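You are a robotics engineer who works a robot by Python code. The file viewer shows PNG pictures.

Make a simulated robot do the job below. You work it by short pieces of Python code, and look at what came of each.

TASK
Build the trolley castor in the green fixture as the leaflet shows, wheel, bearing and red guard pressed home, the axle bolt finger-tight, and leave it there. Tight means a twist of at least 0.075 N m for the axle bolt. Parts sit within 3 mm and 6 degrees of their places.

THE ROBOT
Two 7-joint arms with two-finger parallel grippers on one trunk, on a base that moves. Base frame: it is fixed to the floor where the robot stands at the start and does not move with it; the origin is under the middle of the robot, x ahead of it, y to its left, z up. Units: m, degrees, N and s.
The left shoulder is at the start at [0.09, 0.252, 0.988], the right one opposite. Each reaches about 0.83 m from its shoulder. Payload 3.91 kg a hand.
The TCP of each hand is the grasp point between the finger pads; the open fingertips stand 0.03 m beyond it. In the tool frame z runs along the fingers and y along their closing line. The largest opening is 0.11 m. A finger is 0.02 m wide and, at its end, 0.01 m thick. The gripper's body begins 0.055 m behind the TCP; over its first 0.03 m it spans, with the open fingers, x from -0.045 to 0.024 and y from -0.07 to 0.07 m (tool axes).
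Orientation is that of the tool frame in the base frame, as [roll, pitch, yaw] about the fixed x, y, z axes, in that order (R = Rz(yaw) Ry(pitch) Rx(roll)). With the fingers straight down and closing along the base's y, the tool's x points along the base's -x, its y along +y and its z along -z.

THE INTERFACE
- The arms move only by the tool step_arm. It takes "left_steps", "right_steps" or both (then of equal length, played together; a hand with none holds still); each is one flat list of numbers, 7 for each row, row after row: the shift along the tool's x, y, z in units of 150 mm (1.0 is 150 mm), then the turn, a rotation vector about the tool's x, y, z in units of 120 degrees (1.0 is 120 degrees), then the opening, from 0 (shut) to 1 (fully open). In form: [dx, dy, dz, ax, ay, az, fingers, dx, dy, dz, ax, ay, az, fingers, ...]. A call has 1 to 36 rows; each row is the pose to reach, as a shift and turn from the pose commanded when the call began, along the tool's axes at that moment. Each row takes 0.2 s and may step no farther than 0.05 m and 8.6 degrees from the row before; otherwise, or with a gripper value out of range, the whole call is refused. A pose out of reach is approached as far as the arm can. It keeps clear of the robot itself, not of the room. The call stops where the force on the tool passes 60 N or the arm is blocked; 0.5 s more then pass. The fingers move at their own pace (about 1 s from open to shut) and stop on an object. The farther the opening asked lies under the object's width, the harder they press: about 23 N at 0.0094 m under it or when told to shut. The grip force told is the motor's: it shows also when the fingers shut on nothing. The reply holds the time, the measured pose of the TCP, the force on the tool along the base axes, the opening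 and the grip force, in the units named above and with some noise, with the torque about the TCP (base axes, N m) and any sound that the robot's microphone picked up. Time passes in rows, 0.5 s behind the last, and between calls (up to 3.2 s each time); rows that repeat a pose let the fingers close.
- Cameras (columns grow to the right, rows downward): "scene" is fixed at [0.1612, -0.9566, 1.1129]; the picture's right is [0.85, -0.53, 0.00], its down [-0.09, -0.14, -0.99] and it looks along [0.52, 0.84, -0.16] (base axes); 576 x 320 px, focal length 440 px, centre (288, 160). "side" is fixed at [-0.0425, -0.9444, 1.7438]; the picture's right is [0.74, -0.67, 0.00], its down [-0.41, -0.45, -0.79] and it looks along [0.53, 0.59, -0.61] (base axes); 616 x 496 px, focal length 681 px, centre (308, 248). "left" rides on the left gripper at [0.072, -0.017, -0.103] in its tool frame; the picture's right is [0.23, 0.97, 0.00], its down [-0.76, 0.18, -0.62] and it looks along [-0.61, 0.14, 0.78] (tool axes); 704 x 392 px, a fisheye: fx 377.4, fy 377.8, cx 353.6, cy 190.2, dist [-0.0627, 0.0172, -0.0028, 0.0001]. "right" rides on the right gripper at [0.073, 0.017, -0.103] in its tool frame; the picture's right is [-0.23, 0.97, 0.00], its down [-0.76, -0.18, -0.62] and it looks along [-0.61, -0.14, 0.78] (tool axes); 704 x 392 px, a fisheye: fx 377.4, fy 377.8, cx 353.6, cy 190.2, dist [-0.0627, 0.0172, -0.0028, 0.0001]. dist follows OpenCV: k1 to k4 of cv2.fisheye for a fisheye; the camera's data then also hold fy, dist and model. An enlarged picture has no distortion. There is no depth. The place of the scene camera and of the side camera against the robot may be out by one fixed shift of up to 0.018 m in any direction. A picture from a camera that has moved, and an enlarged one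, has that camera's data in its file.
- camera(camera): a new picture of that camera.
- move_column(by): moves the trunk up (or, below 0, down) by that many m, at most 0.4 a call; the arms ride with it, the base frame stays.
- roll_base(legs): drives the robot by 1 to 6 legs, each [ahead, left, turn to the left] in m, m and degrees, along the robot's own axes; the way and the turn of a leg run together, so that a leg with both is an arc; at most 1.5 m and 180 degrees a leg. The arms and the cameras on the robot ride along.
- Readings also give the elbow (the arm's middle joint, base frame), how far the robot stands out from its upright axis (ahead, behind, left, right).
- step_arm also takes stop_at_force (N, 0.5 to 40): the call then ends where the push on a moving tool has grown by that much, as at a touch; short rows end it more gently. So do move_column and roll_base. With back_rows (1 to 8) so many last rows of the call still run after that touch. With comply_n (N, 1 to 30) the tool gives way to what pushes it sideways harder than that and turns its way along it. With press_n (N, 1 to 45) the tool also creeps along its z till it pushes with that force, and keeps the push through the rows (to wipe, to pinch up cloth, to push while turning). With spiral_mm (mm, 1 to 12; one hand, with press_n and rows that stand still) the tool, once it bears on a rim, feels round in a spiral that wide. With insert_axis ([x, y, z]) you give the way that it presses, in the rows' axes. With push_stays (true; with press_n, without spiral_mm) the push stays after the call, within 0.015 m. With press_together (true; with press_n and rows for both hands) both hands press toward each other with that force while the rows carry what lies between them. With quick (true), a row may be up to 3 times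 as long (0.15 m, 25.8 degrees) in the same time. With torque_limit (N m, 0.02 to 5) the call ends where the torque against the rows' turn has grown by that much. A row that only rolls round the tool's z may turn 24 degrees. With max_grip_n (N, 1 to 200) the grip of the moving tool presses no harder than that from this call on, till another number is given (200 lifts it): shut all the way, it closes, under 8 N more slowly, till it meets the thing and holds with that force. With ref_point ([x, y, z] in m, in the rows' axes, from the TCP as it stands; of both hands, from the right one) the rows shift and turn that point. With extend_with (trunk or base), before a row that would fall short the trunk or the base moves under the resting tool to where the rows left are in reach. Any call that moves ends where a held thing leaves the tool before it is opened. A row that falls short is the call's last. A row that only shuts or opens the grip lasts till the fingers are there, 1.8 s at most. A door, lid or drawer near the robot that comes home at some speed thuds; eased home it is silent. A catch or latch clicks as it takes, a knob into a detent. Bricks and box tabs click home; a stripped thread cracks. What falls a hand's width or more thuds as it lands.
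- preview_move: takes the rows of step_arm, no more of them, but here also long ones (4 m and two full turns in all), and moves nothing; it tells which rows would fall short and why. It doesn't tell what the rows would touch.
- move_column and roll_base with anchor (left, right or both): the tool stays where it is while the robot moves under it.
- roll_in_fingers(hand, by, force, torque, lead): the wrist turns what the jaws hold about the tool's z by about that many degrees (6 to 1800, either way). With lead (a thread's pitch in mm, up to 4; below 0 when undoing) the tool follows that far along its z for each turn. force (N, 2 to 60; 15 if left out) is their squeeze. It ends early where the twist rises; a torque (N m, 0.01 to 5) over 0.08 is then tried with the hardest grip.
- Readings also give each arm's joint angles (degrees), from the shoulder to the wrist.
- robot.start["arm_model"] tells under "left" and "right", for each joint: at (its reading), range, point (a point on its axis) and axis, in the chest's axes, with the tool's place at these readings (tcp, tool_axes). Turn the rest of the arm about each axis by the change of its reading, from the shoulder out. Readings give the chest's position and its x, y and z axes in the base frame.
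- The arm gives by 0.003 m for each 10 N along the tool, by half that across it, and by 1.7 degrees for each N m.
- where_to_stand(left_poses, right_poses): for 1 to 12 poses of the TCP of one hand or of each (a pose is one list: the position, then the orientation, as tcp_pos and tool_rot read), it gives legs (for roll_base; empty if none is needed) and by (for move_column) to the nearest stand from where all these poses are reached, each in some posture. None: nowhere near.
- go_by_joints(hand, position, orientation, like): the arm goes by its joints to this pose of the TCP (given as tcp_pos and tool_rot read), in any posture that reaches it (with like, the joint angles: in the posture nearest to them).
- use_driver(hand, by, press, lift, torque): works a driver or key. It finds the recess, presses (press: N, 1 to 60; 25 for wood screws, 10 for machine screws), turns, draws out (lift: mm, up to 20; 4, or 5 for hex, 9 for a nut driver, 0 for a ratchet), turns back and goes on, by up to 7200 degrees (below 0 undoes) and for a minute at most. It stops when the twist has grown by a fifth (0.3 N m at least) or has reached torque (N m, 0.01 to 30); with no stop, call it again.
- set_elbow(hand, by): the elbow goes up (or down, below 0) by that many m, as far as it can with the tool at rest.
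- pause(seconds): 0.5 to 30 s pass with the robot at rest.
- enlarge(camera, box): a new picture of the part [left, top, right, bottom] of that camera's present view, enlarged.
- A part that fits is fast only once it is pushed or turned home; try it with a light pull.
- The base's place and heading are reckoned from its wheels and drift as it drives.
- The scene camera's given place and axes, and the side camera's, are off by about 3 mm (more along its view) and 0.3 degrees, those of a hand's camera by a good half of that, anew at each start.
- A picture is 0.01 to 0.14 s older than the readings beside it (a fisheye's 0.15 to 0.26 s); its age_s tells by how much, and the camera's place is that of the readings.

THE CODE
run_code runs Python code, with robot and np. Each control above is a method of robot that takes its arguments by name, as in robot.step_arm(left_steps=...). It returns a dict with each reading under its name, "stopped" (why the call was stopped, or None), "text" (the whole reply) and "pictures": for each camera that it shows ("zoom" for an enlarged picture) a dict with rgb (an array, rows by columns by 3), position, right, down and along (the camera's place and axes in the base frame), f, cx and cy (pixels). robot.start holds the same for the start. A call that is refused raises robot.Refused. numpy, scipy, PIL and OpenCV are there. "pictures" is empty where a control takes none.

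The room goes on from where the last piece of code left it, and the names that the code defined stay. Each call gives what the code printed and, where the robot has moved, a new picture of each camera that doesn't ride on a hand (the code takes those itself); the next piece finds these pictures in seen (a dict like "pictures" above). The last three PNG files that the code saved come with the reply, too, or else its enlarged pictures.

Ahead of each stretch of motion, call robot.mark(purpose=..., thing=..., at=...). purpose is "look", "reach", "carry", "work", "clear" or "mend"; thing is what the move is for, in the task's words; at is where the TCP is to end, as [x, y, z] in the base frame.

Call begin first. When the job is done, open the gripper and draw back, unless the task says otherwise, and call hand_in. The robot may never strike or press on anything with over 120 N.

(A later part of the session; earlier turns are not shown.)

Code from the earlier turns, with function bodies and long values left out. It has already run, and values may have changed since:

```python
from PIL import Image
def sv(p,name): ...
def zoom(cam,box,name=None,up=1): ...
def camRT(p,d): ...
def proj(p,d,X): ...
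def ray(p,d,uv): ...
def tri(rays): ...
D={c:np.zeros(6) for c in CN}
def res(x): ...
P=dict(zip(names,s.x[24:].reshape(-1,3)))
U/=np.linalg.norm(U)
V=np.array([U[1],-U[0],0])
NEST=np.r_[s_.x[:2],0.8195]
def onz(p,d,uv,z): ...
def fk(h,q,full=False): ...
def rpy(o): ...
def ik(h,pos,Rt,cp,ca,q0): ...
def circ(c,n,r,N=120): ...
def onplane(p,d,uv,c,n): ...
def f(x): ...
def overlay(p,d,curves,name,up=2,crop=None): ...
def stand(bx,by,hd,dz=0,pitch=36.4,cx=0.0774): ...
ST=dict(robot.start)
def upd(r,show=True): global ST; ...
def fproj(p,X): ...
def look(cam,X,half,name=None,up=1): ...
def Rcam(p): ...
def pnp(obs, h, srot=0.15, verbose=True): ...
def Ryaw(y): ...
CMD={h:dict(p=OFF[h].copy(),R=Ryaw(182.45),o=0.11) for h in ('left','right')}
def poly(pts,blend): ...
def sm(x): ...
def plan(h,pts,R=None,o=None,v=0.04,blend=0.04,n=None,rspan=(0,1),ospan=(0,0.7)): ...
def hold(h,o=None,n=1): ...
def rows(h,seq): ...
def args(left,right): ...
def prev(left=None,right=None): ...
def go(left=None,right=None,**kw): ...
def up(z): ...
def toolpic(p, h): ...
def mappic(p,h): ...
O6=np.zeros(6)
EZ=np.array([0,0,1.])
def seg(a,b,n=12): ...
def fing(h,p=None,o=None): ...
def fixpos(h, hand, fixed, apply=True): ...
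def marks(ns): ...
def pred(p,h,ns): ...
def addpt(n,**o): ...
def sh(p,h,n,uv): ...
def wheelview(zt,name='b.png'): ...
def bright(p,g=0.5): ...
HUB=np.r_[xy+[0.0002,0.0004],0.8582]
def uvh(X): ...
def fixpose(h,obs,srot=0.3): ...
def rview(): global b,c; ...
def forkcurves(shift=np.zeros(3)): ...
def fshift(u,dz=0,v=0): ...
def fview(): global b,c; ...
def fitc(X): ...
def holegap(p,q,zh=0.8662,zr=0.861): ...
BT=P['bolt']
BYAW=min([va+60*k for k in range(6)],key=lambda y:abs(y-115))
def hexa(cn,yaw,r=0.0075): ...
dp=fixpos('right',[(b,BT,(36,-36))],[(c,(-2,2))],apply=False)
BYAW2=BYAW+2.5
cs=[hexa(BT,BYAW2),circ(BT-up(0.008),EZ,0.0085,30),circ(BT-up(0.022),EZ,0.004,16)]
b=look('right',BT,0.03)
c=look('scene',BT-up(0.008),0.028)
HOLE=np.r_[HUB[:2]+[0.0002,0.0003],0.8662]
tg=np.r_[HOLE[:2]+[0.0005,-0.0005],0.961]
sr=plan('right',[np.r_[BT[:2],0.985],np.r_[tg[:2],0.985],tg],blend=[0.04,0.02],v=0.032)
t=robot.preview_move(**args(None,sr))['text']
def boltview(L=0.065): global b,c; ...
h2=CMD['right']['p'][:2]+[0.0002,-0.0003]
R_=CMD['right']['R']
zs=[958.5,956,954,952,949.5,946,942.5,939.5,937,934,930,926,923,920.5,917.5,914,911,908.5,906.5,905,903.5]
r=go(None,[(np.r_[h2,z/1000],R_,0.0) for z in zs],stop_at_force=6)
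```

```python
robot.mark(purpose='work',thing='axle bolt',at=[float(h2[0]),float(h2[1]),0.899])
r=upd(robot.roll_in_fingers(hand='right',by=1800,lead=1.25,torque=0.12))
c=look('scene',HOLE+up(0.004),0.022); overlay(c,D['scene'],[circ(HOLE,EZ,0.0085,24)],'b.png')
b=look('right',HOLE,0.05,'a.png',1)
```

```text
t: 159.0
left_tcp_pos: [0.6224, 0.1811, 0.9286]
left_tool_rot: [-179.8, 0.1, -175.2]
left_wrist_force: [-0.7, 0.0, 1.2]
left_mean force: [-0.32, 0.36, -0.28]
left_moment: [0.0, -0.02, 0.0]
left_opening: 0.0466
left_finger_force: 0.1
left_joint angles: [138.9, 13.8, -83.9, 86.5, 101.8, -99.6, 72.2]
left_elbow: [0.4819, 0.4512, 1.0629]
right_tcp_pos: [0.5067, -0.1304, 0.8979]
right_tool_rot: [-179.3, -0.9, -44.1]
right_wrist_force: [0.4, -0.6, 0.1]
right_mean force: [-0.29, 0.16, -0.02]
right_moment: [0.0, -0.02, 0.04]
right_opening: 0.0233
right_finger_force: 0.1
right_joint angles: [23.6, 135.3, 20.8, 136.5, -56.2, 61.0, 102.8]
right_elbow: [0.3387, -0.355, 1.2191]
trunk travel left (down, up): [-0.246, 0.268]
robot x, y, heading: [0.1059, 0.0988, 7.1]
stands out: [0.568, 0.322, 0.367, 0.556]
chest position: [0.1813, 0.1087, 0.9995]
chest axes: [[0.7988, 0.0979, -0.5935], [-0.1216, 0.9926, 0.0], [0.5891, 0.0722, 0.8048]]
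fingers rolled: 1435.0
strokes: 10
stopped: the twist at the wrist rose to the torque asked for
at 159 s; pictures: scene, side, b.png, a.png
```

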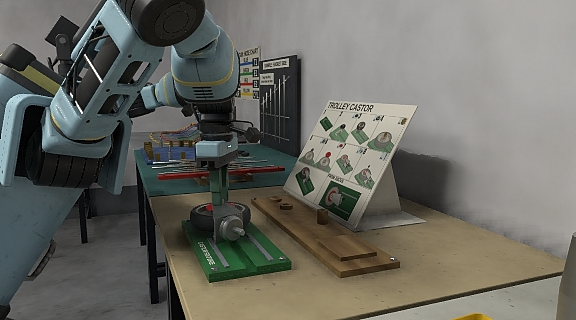

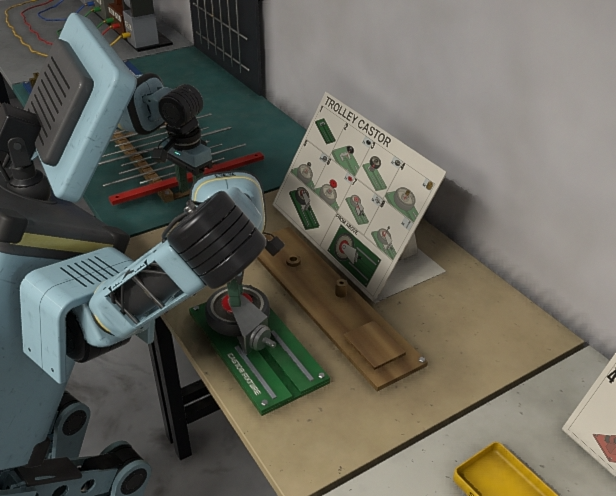

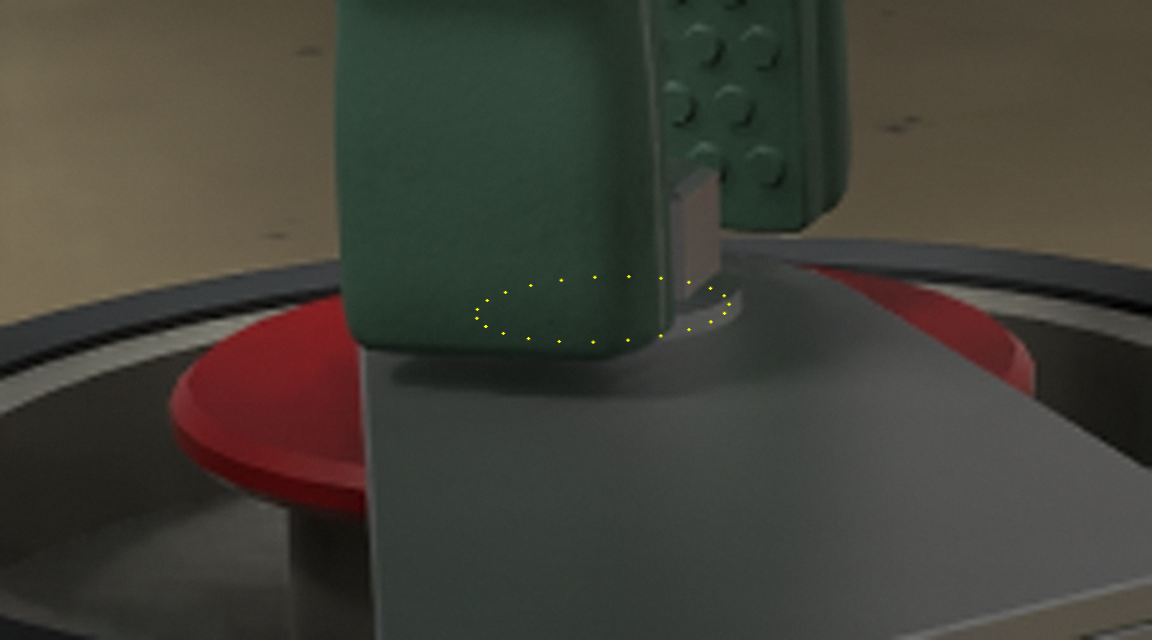

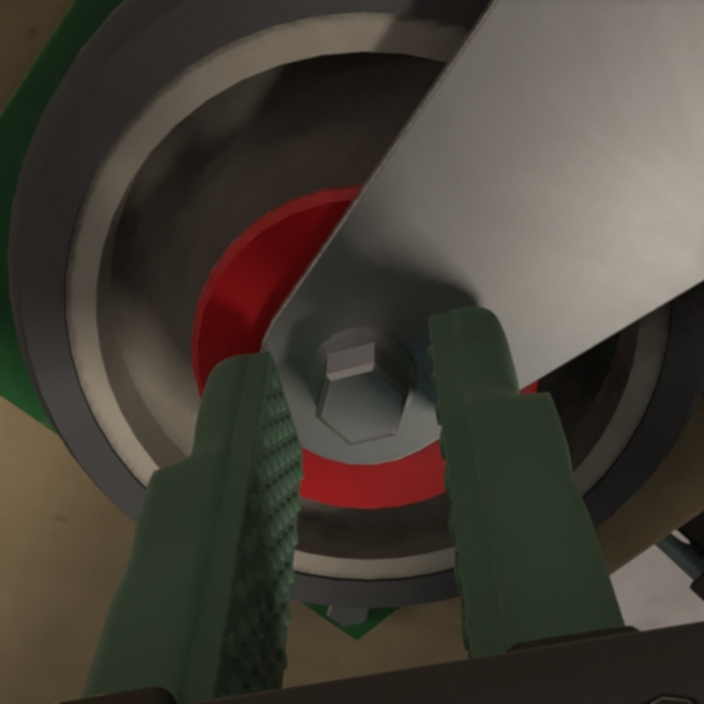

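```python
fc=forkcurves(np.r_[(NEST-P['fk_top'])[:2],0.8158-0.8193])
wc=[circ(np.r_[NEST[:2],0.8557],EZ,0.0507,60),circ(np.r_[NEST[:2],0.861],EZ,0.0288,40)]
s_=look('side',HUB-U*0.03-up(0.01),0.075); overlay(s_,D['side'],fc+wc,'a.png')
cw=look('scene',HUB-U*0.04-up(0.016),0.052); overlay(cw,D['scene'],fc+wc,'b.png')
b=look('right',HOLE+up(0.003),0.018); Image.fromarray(bright(b,0.7)).save('c.png')
```

```text
at 159 s; pictures: a.png, b.png, c.png
```

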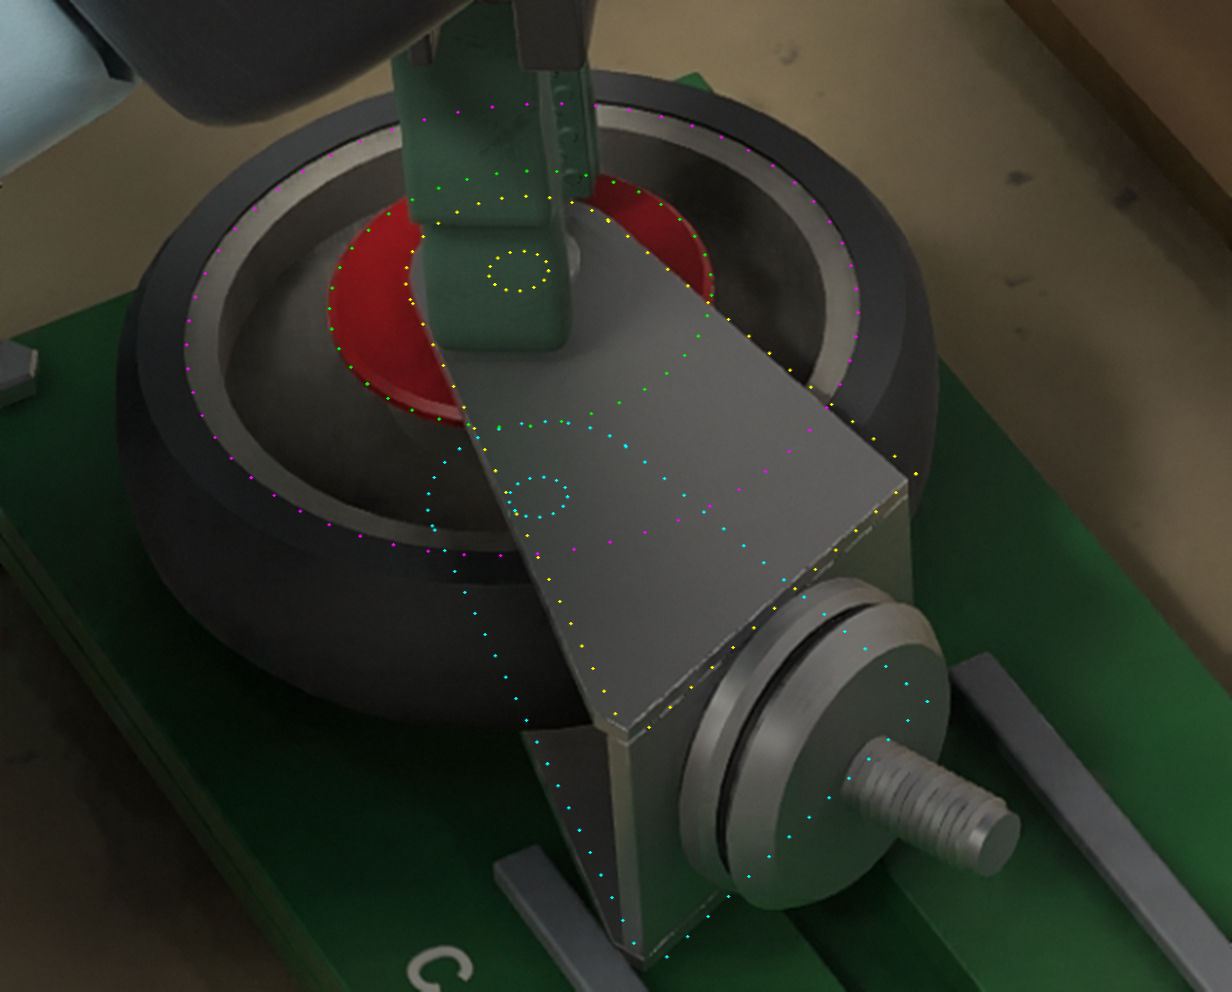

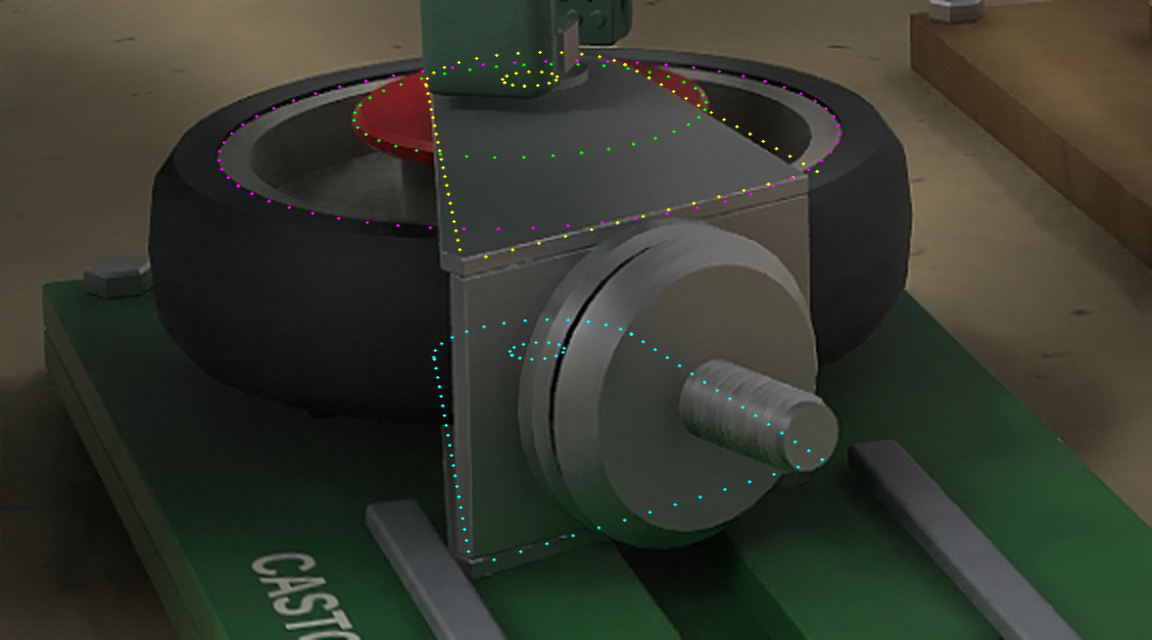

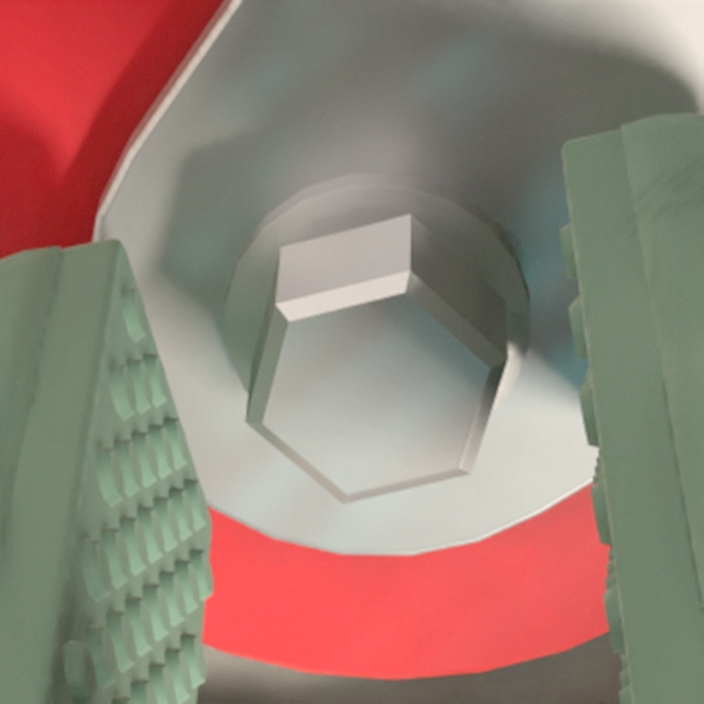

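```python
for n,us_,uc in (('fk_cN',(627,729),(463,259)),('fk_cF',(907,481),(807,175))):
    X=tri([ray(s_,D['side'],np.array(us_)/2),ray(cw,D['scene'],np.array(uc)/2)]); d_=X-NEST; print(n,np.round([d_@U*1000,d_@V*1000,X[2]*1000],1),uvh(P[n]))
CMD['right']=dict(p=np.array(ST['right_tcp_pos']),R=rpy(ST['right_tool_rot']),o=0.0233)
p0=CMD['right']['p']; tg=np.array([0.54,-0.2,1.02])
sr=plan('right',[p0+up(0.08),tg],o=0.08,blend=0.04,ospan=(0.25,0.9),v=0.035)
t=robot.preview_move(**args(None,sr))['text']; print(len(sr),t)
if t.startswith('every row'):
    robot.mark(purpose='clear',thing='axle bolt',at=list(map(float,tg)))
    r=go(None,sr)
    cw=look('scene',HUB-U*0.04-up(0.01),0.052); overlay(cw,D['scene'],wc,'a.png')
    look('scene',HOLE+up(0.003),0.02,'b.png',2)
    look('side',HUB-U*0.03-up(0.01),0.085,'c.png',2)
```

```text
fk_cN [-94.4 -31.4 865.8] [-96.1 -28.5]
fk_cF [-70.9  27.4 865.9] [-70.5  29.2]
7 every row is in reach
t: 160.8
right_tcp_pos: [0.5404, -0.2018, 1.0198]
right_tool_rot: [-179.3, -0.8, -44.0]
right_wrist_force: [0.1, 0.4, 0.1]
right_moment: [0.0, 0.05, -0.02]
right_opening: 0.0802
right_finger_force: 0.2
right_joint angles: [35.4, 128.3, 21.7, 117.1, -48.1, 86.9, 85.3]
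right_elbow: [0.2872, -0.3892, 1.2032]
right joints allow a turn about the tool's z of: [100.0, -270.0]
chest position: [0.1814, 0.1087, 0.9992]
right cmd-reading mm [-0.4  1.8  0.2]
at 161 s; pictures: scene, side, a.png, b.png, c.png
```

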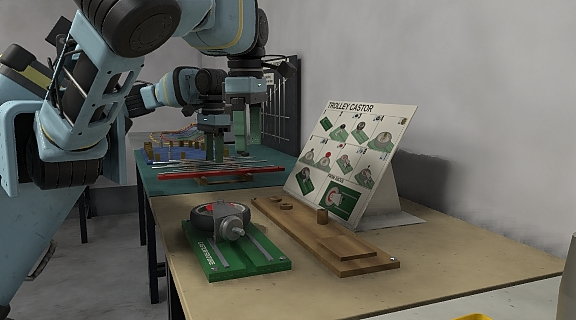

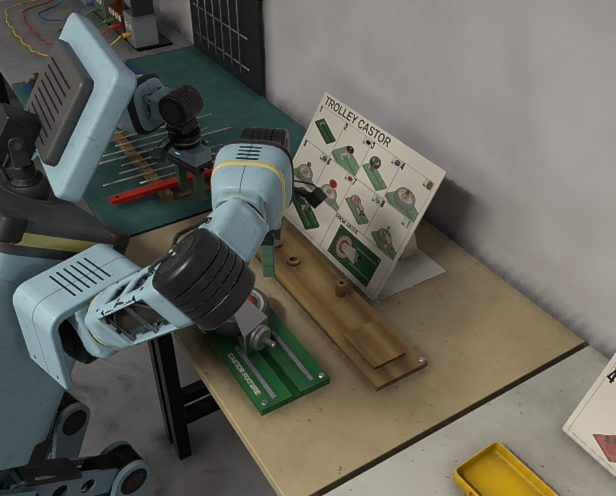

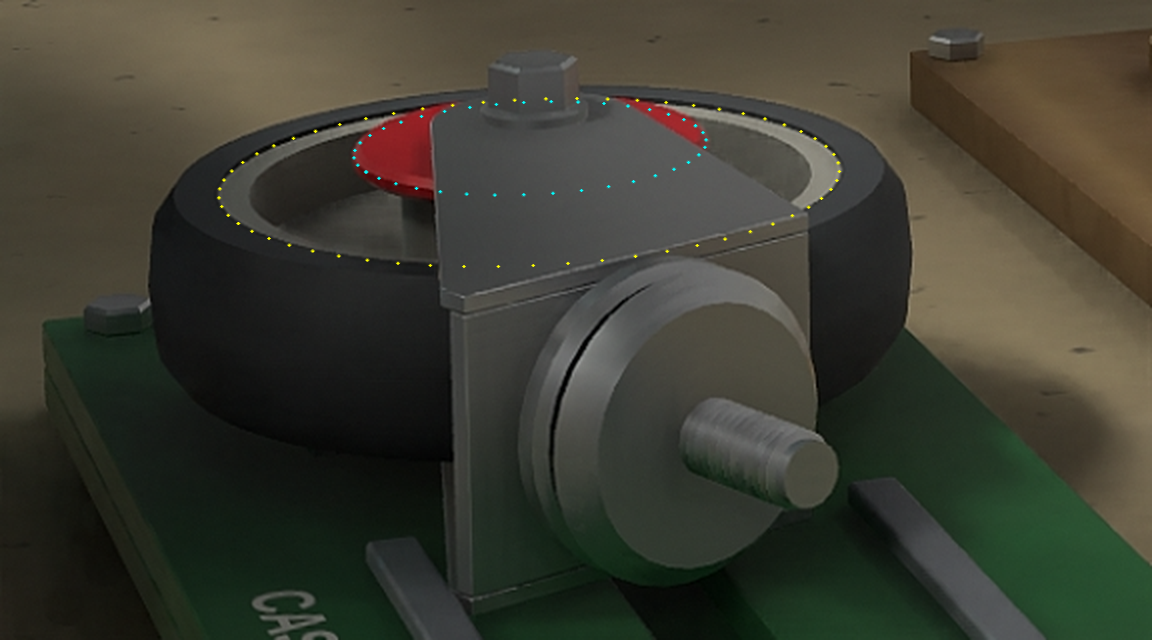

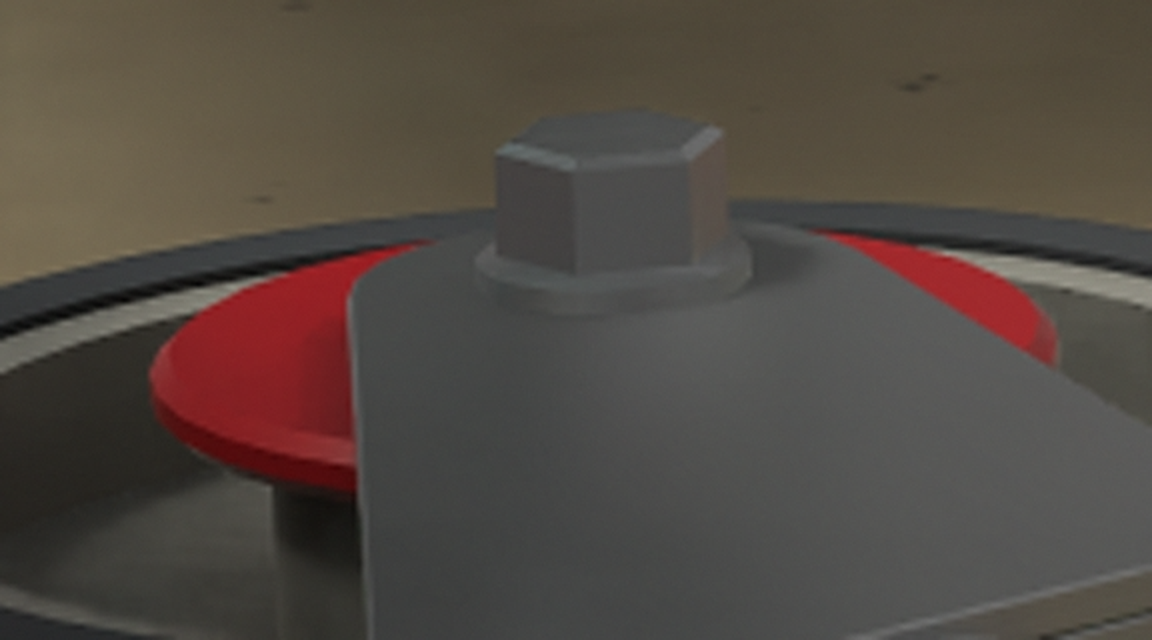

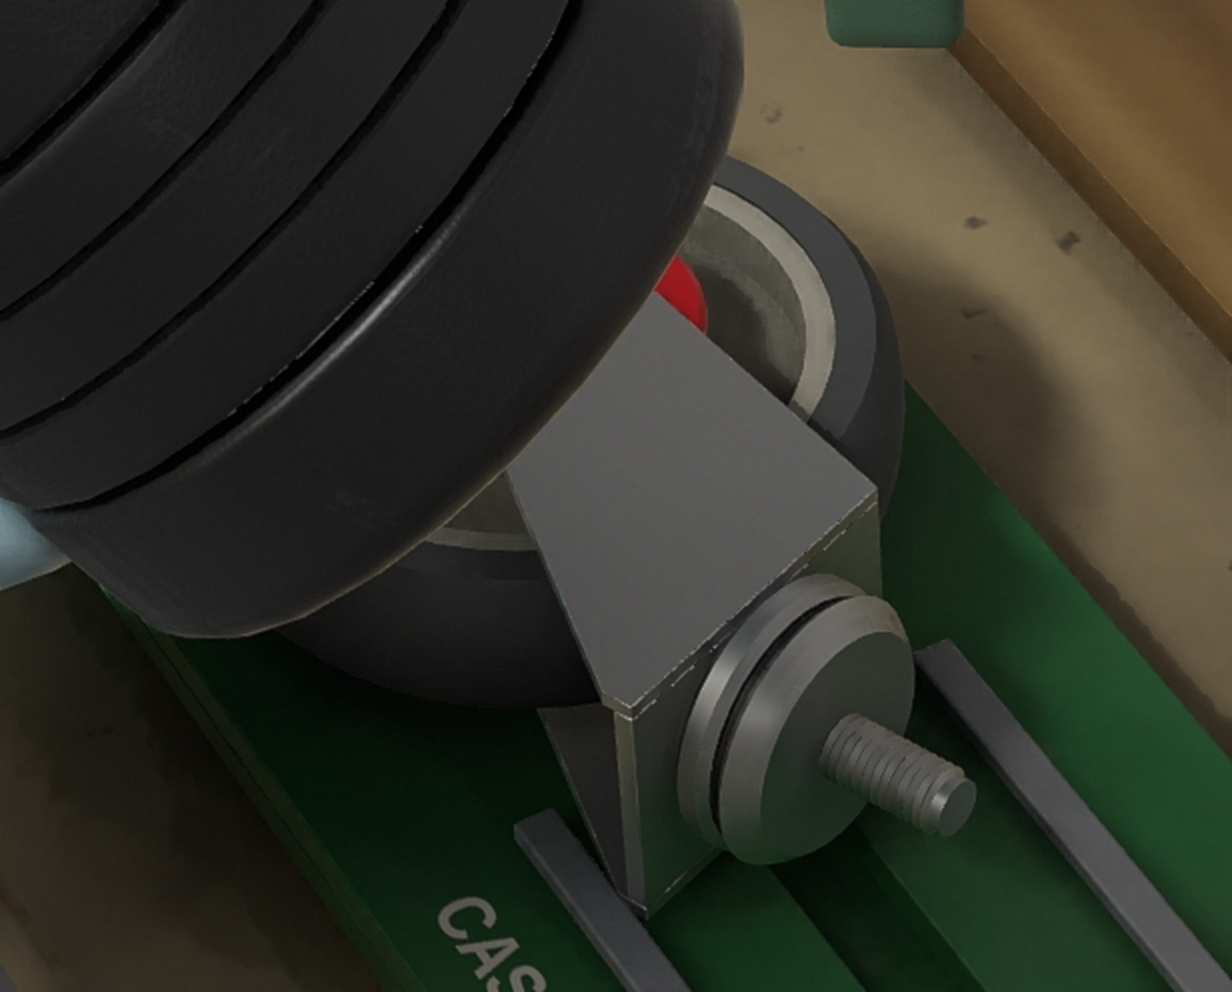

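Request:
hand_in()

```text
Handed in.
```

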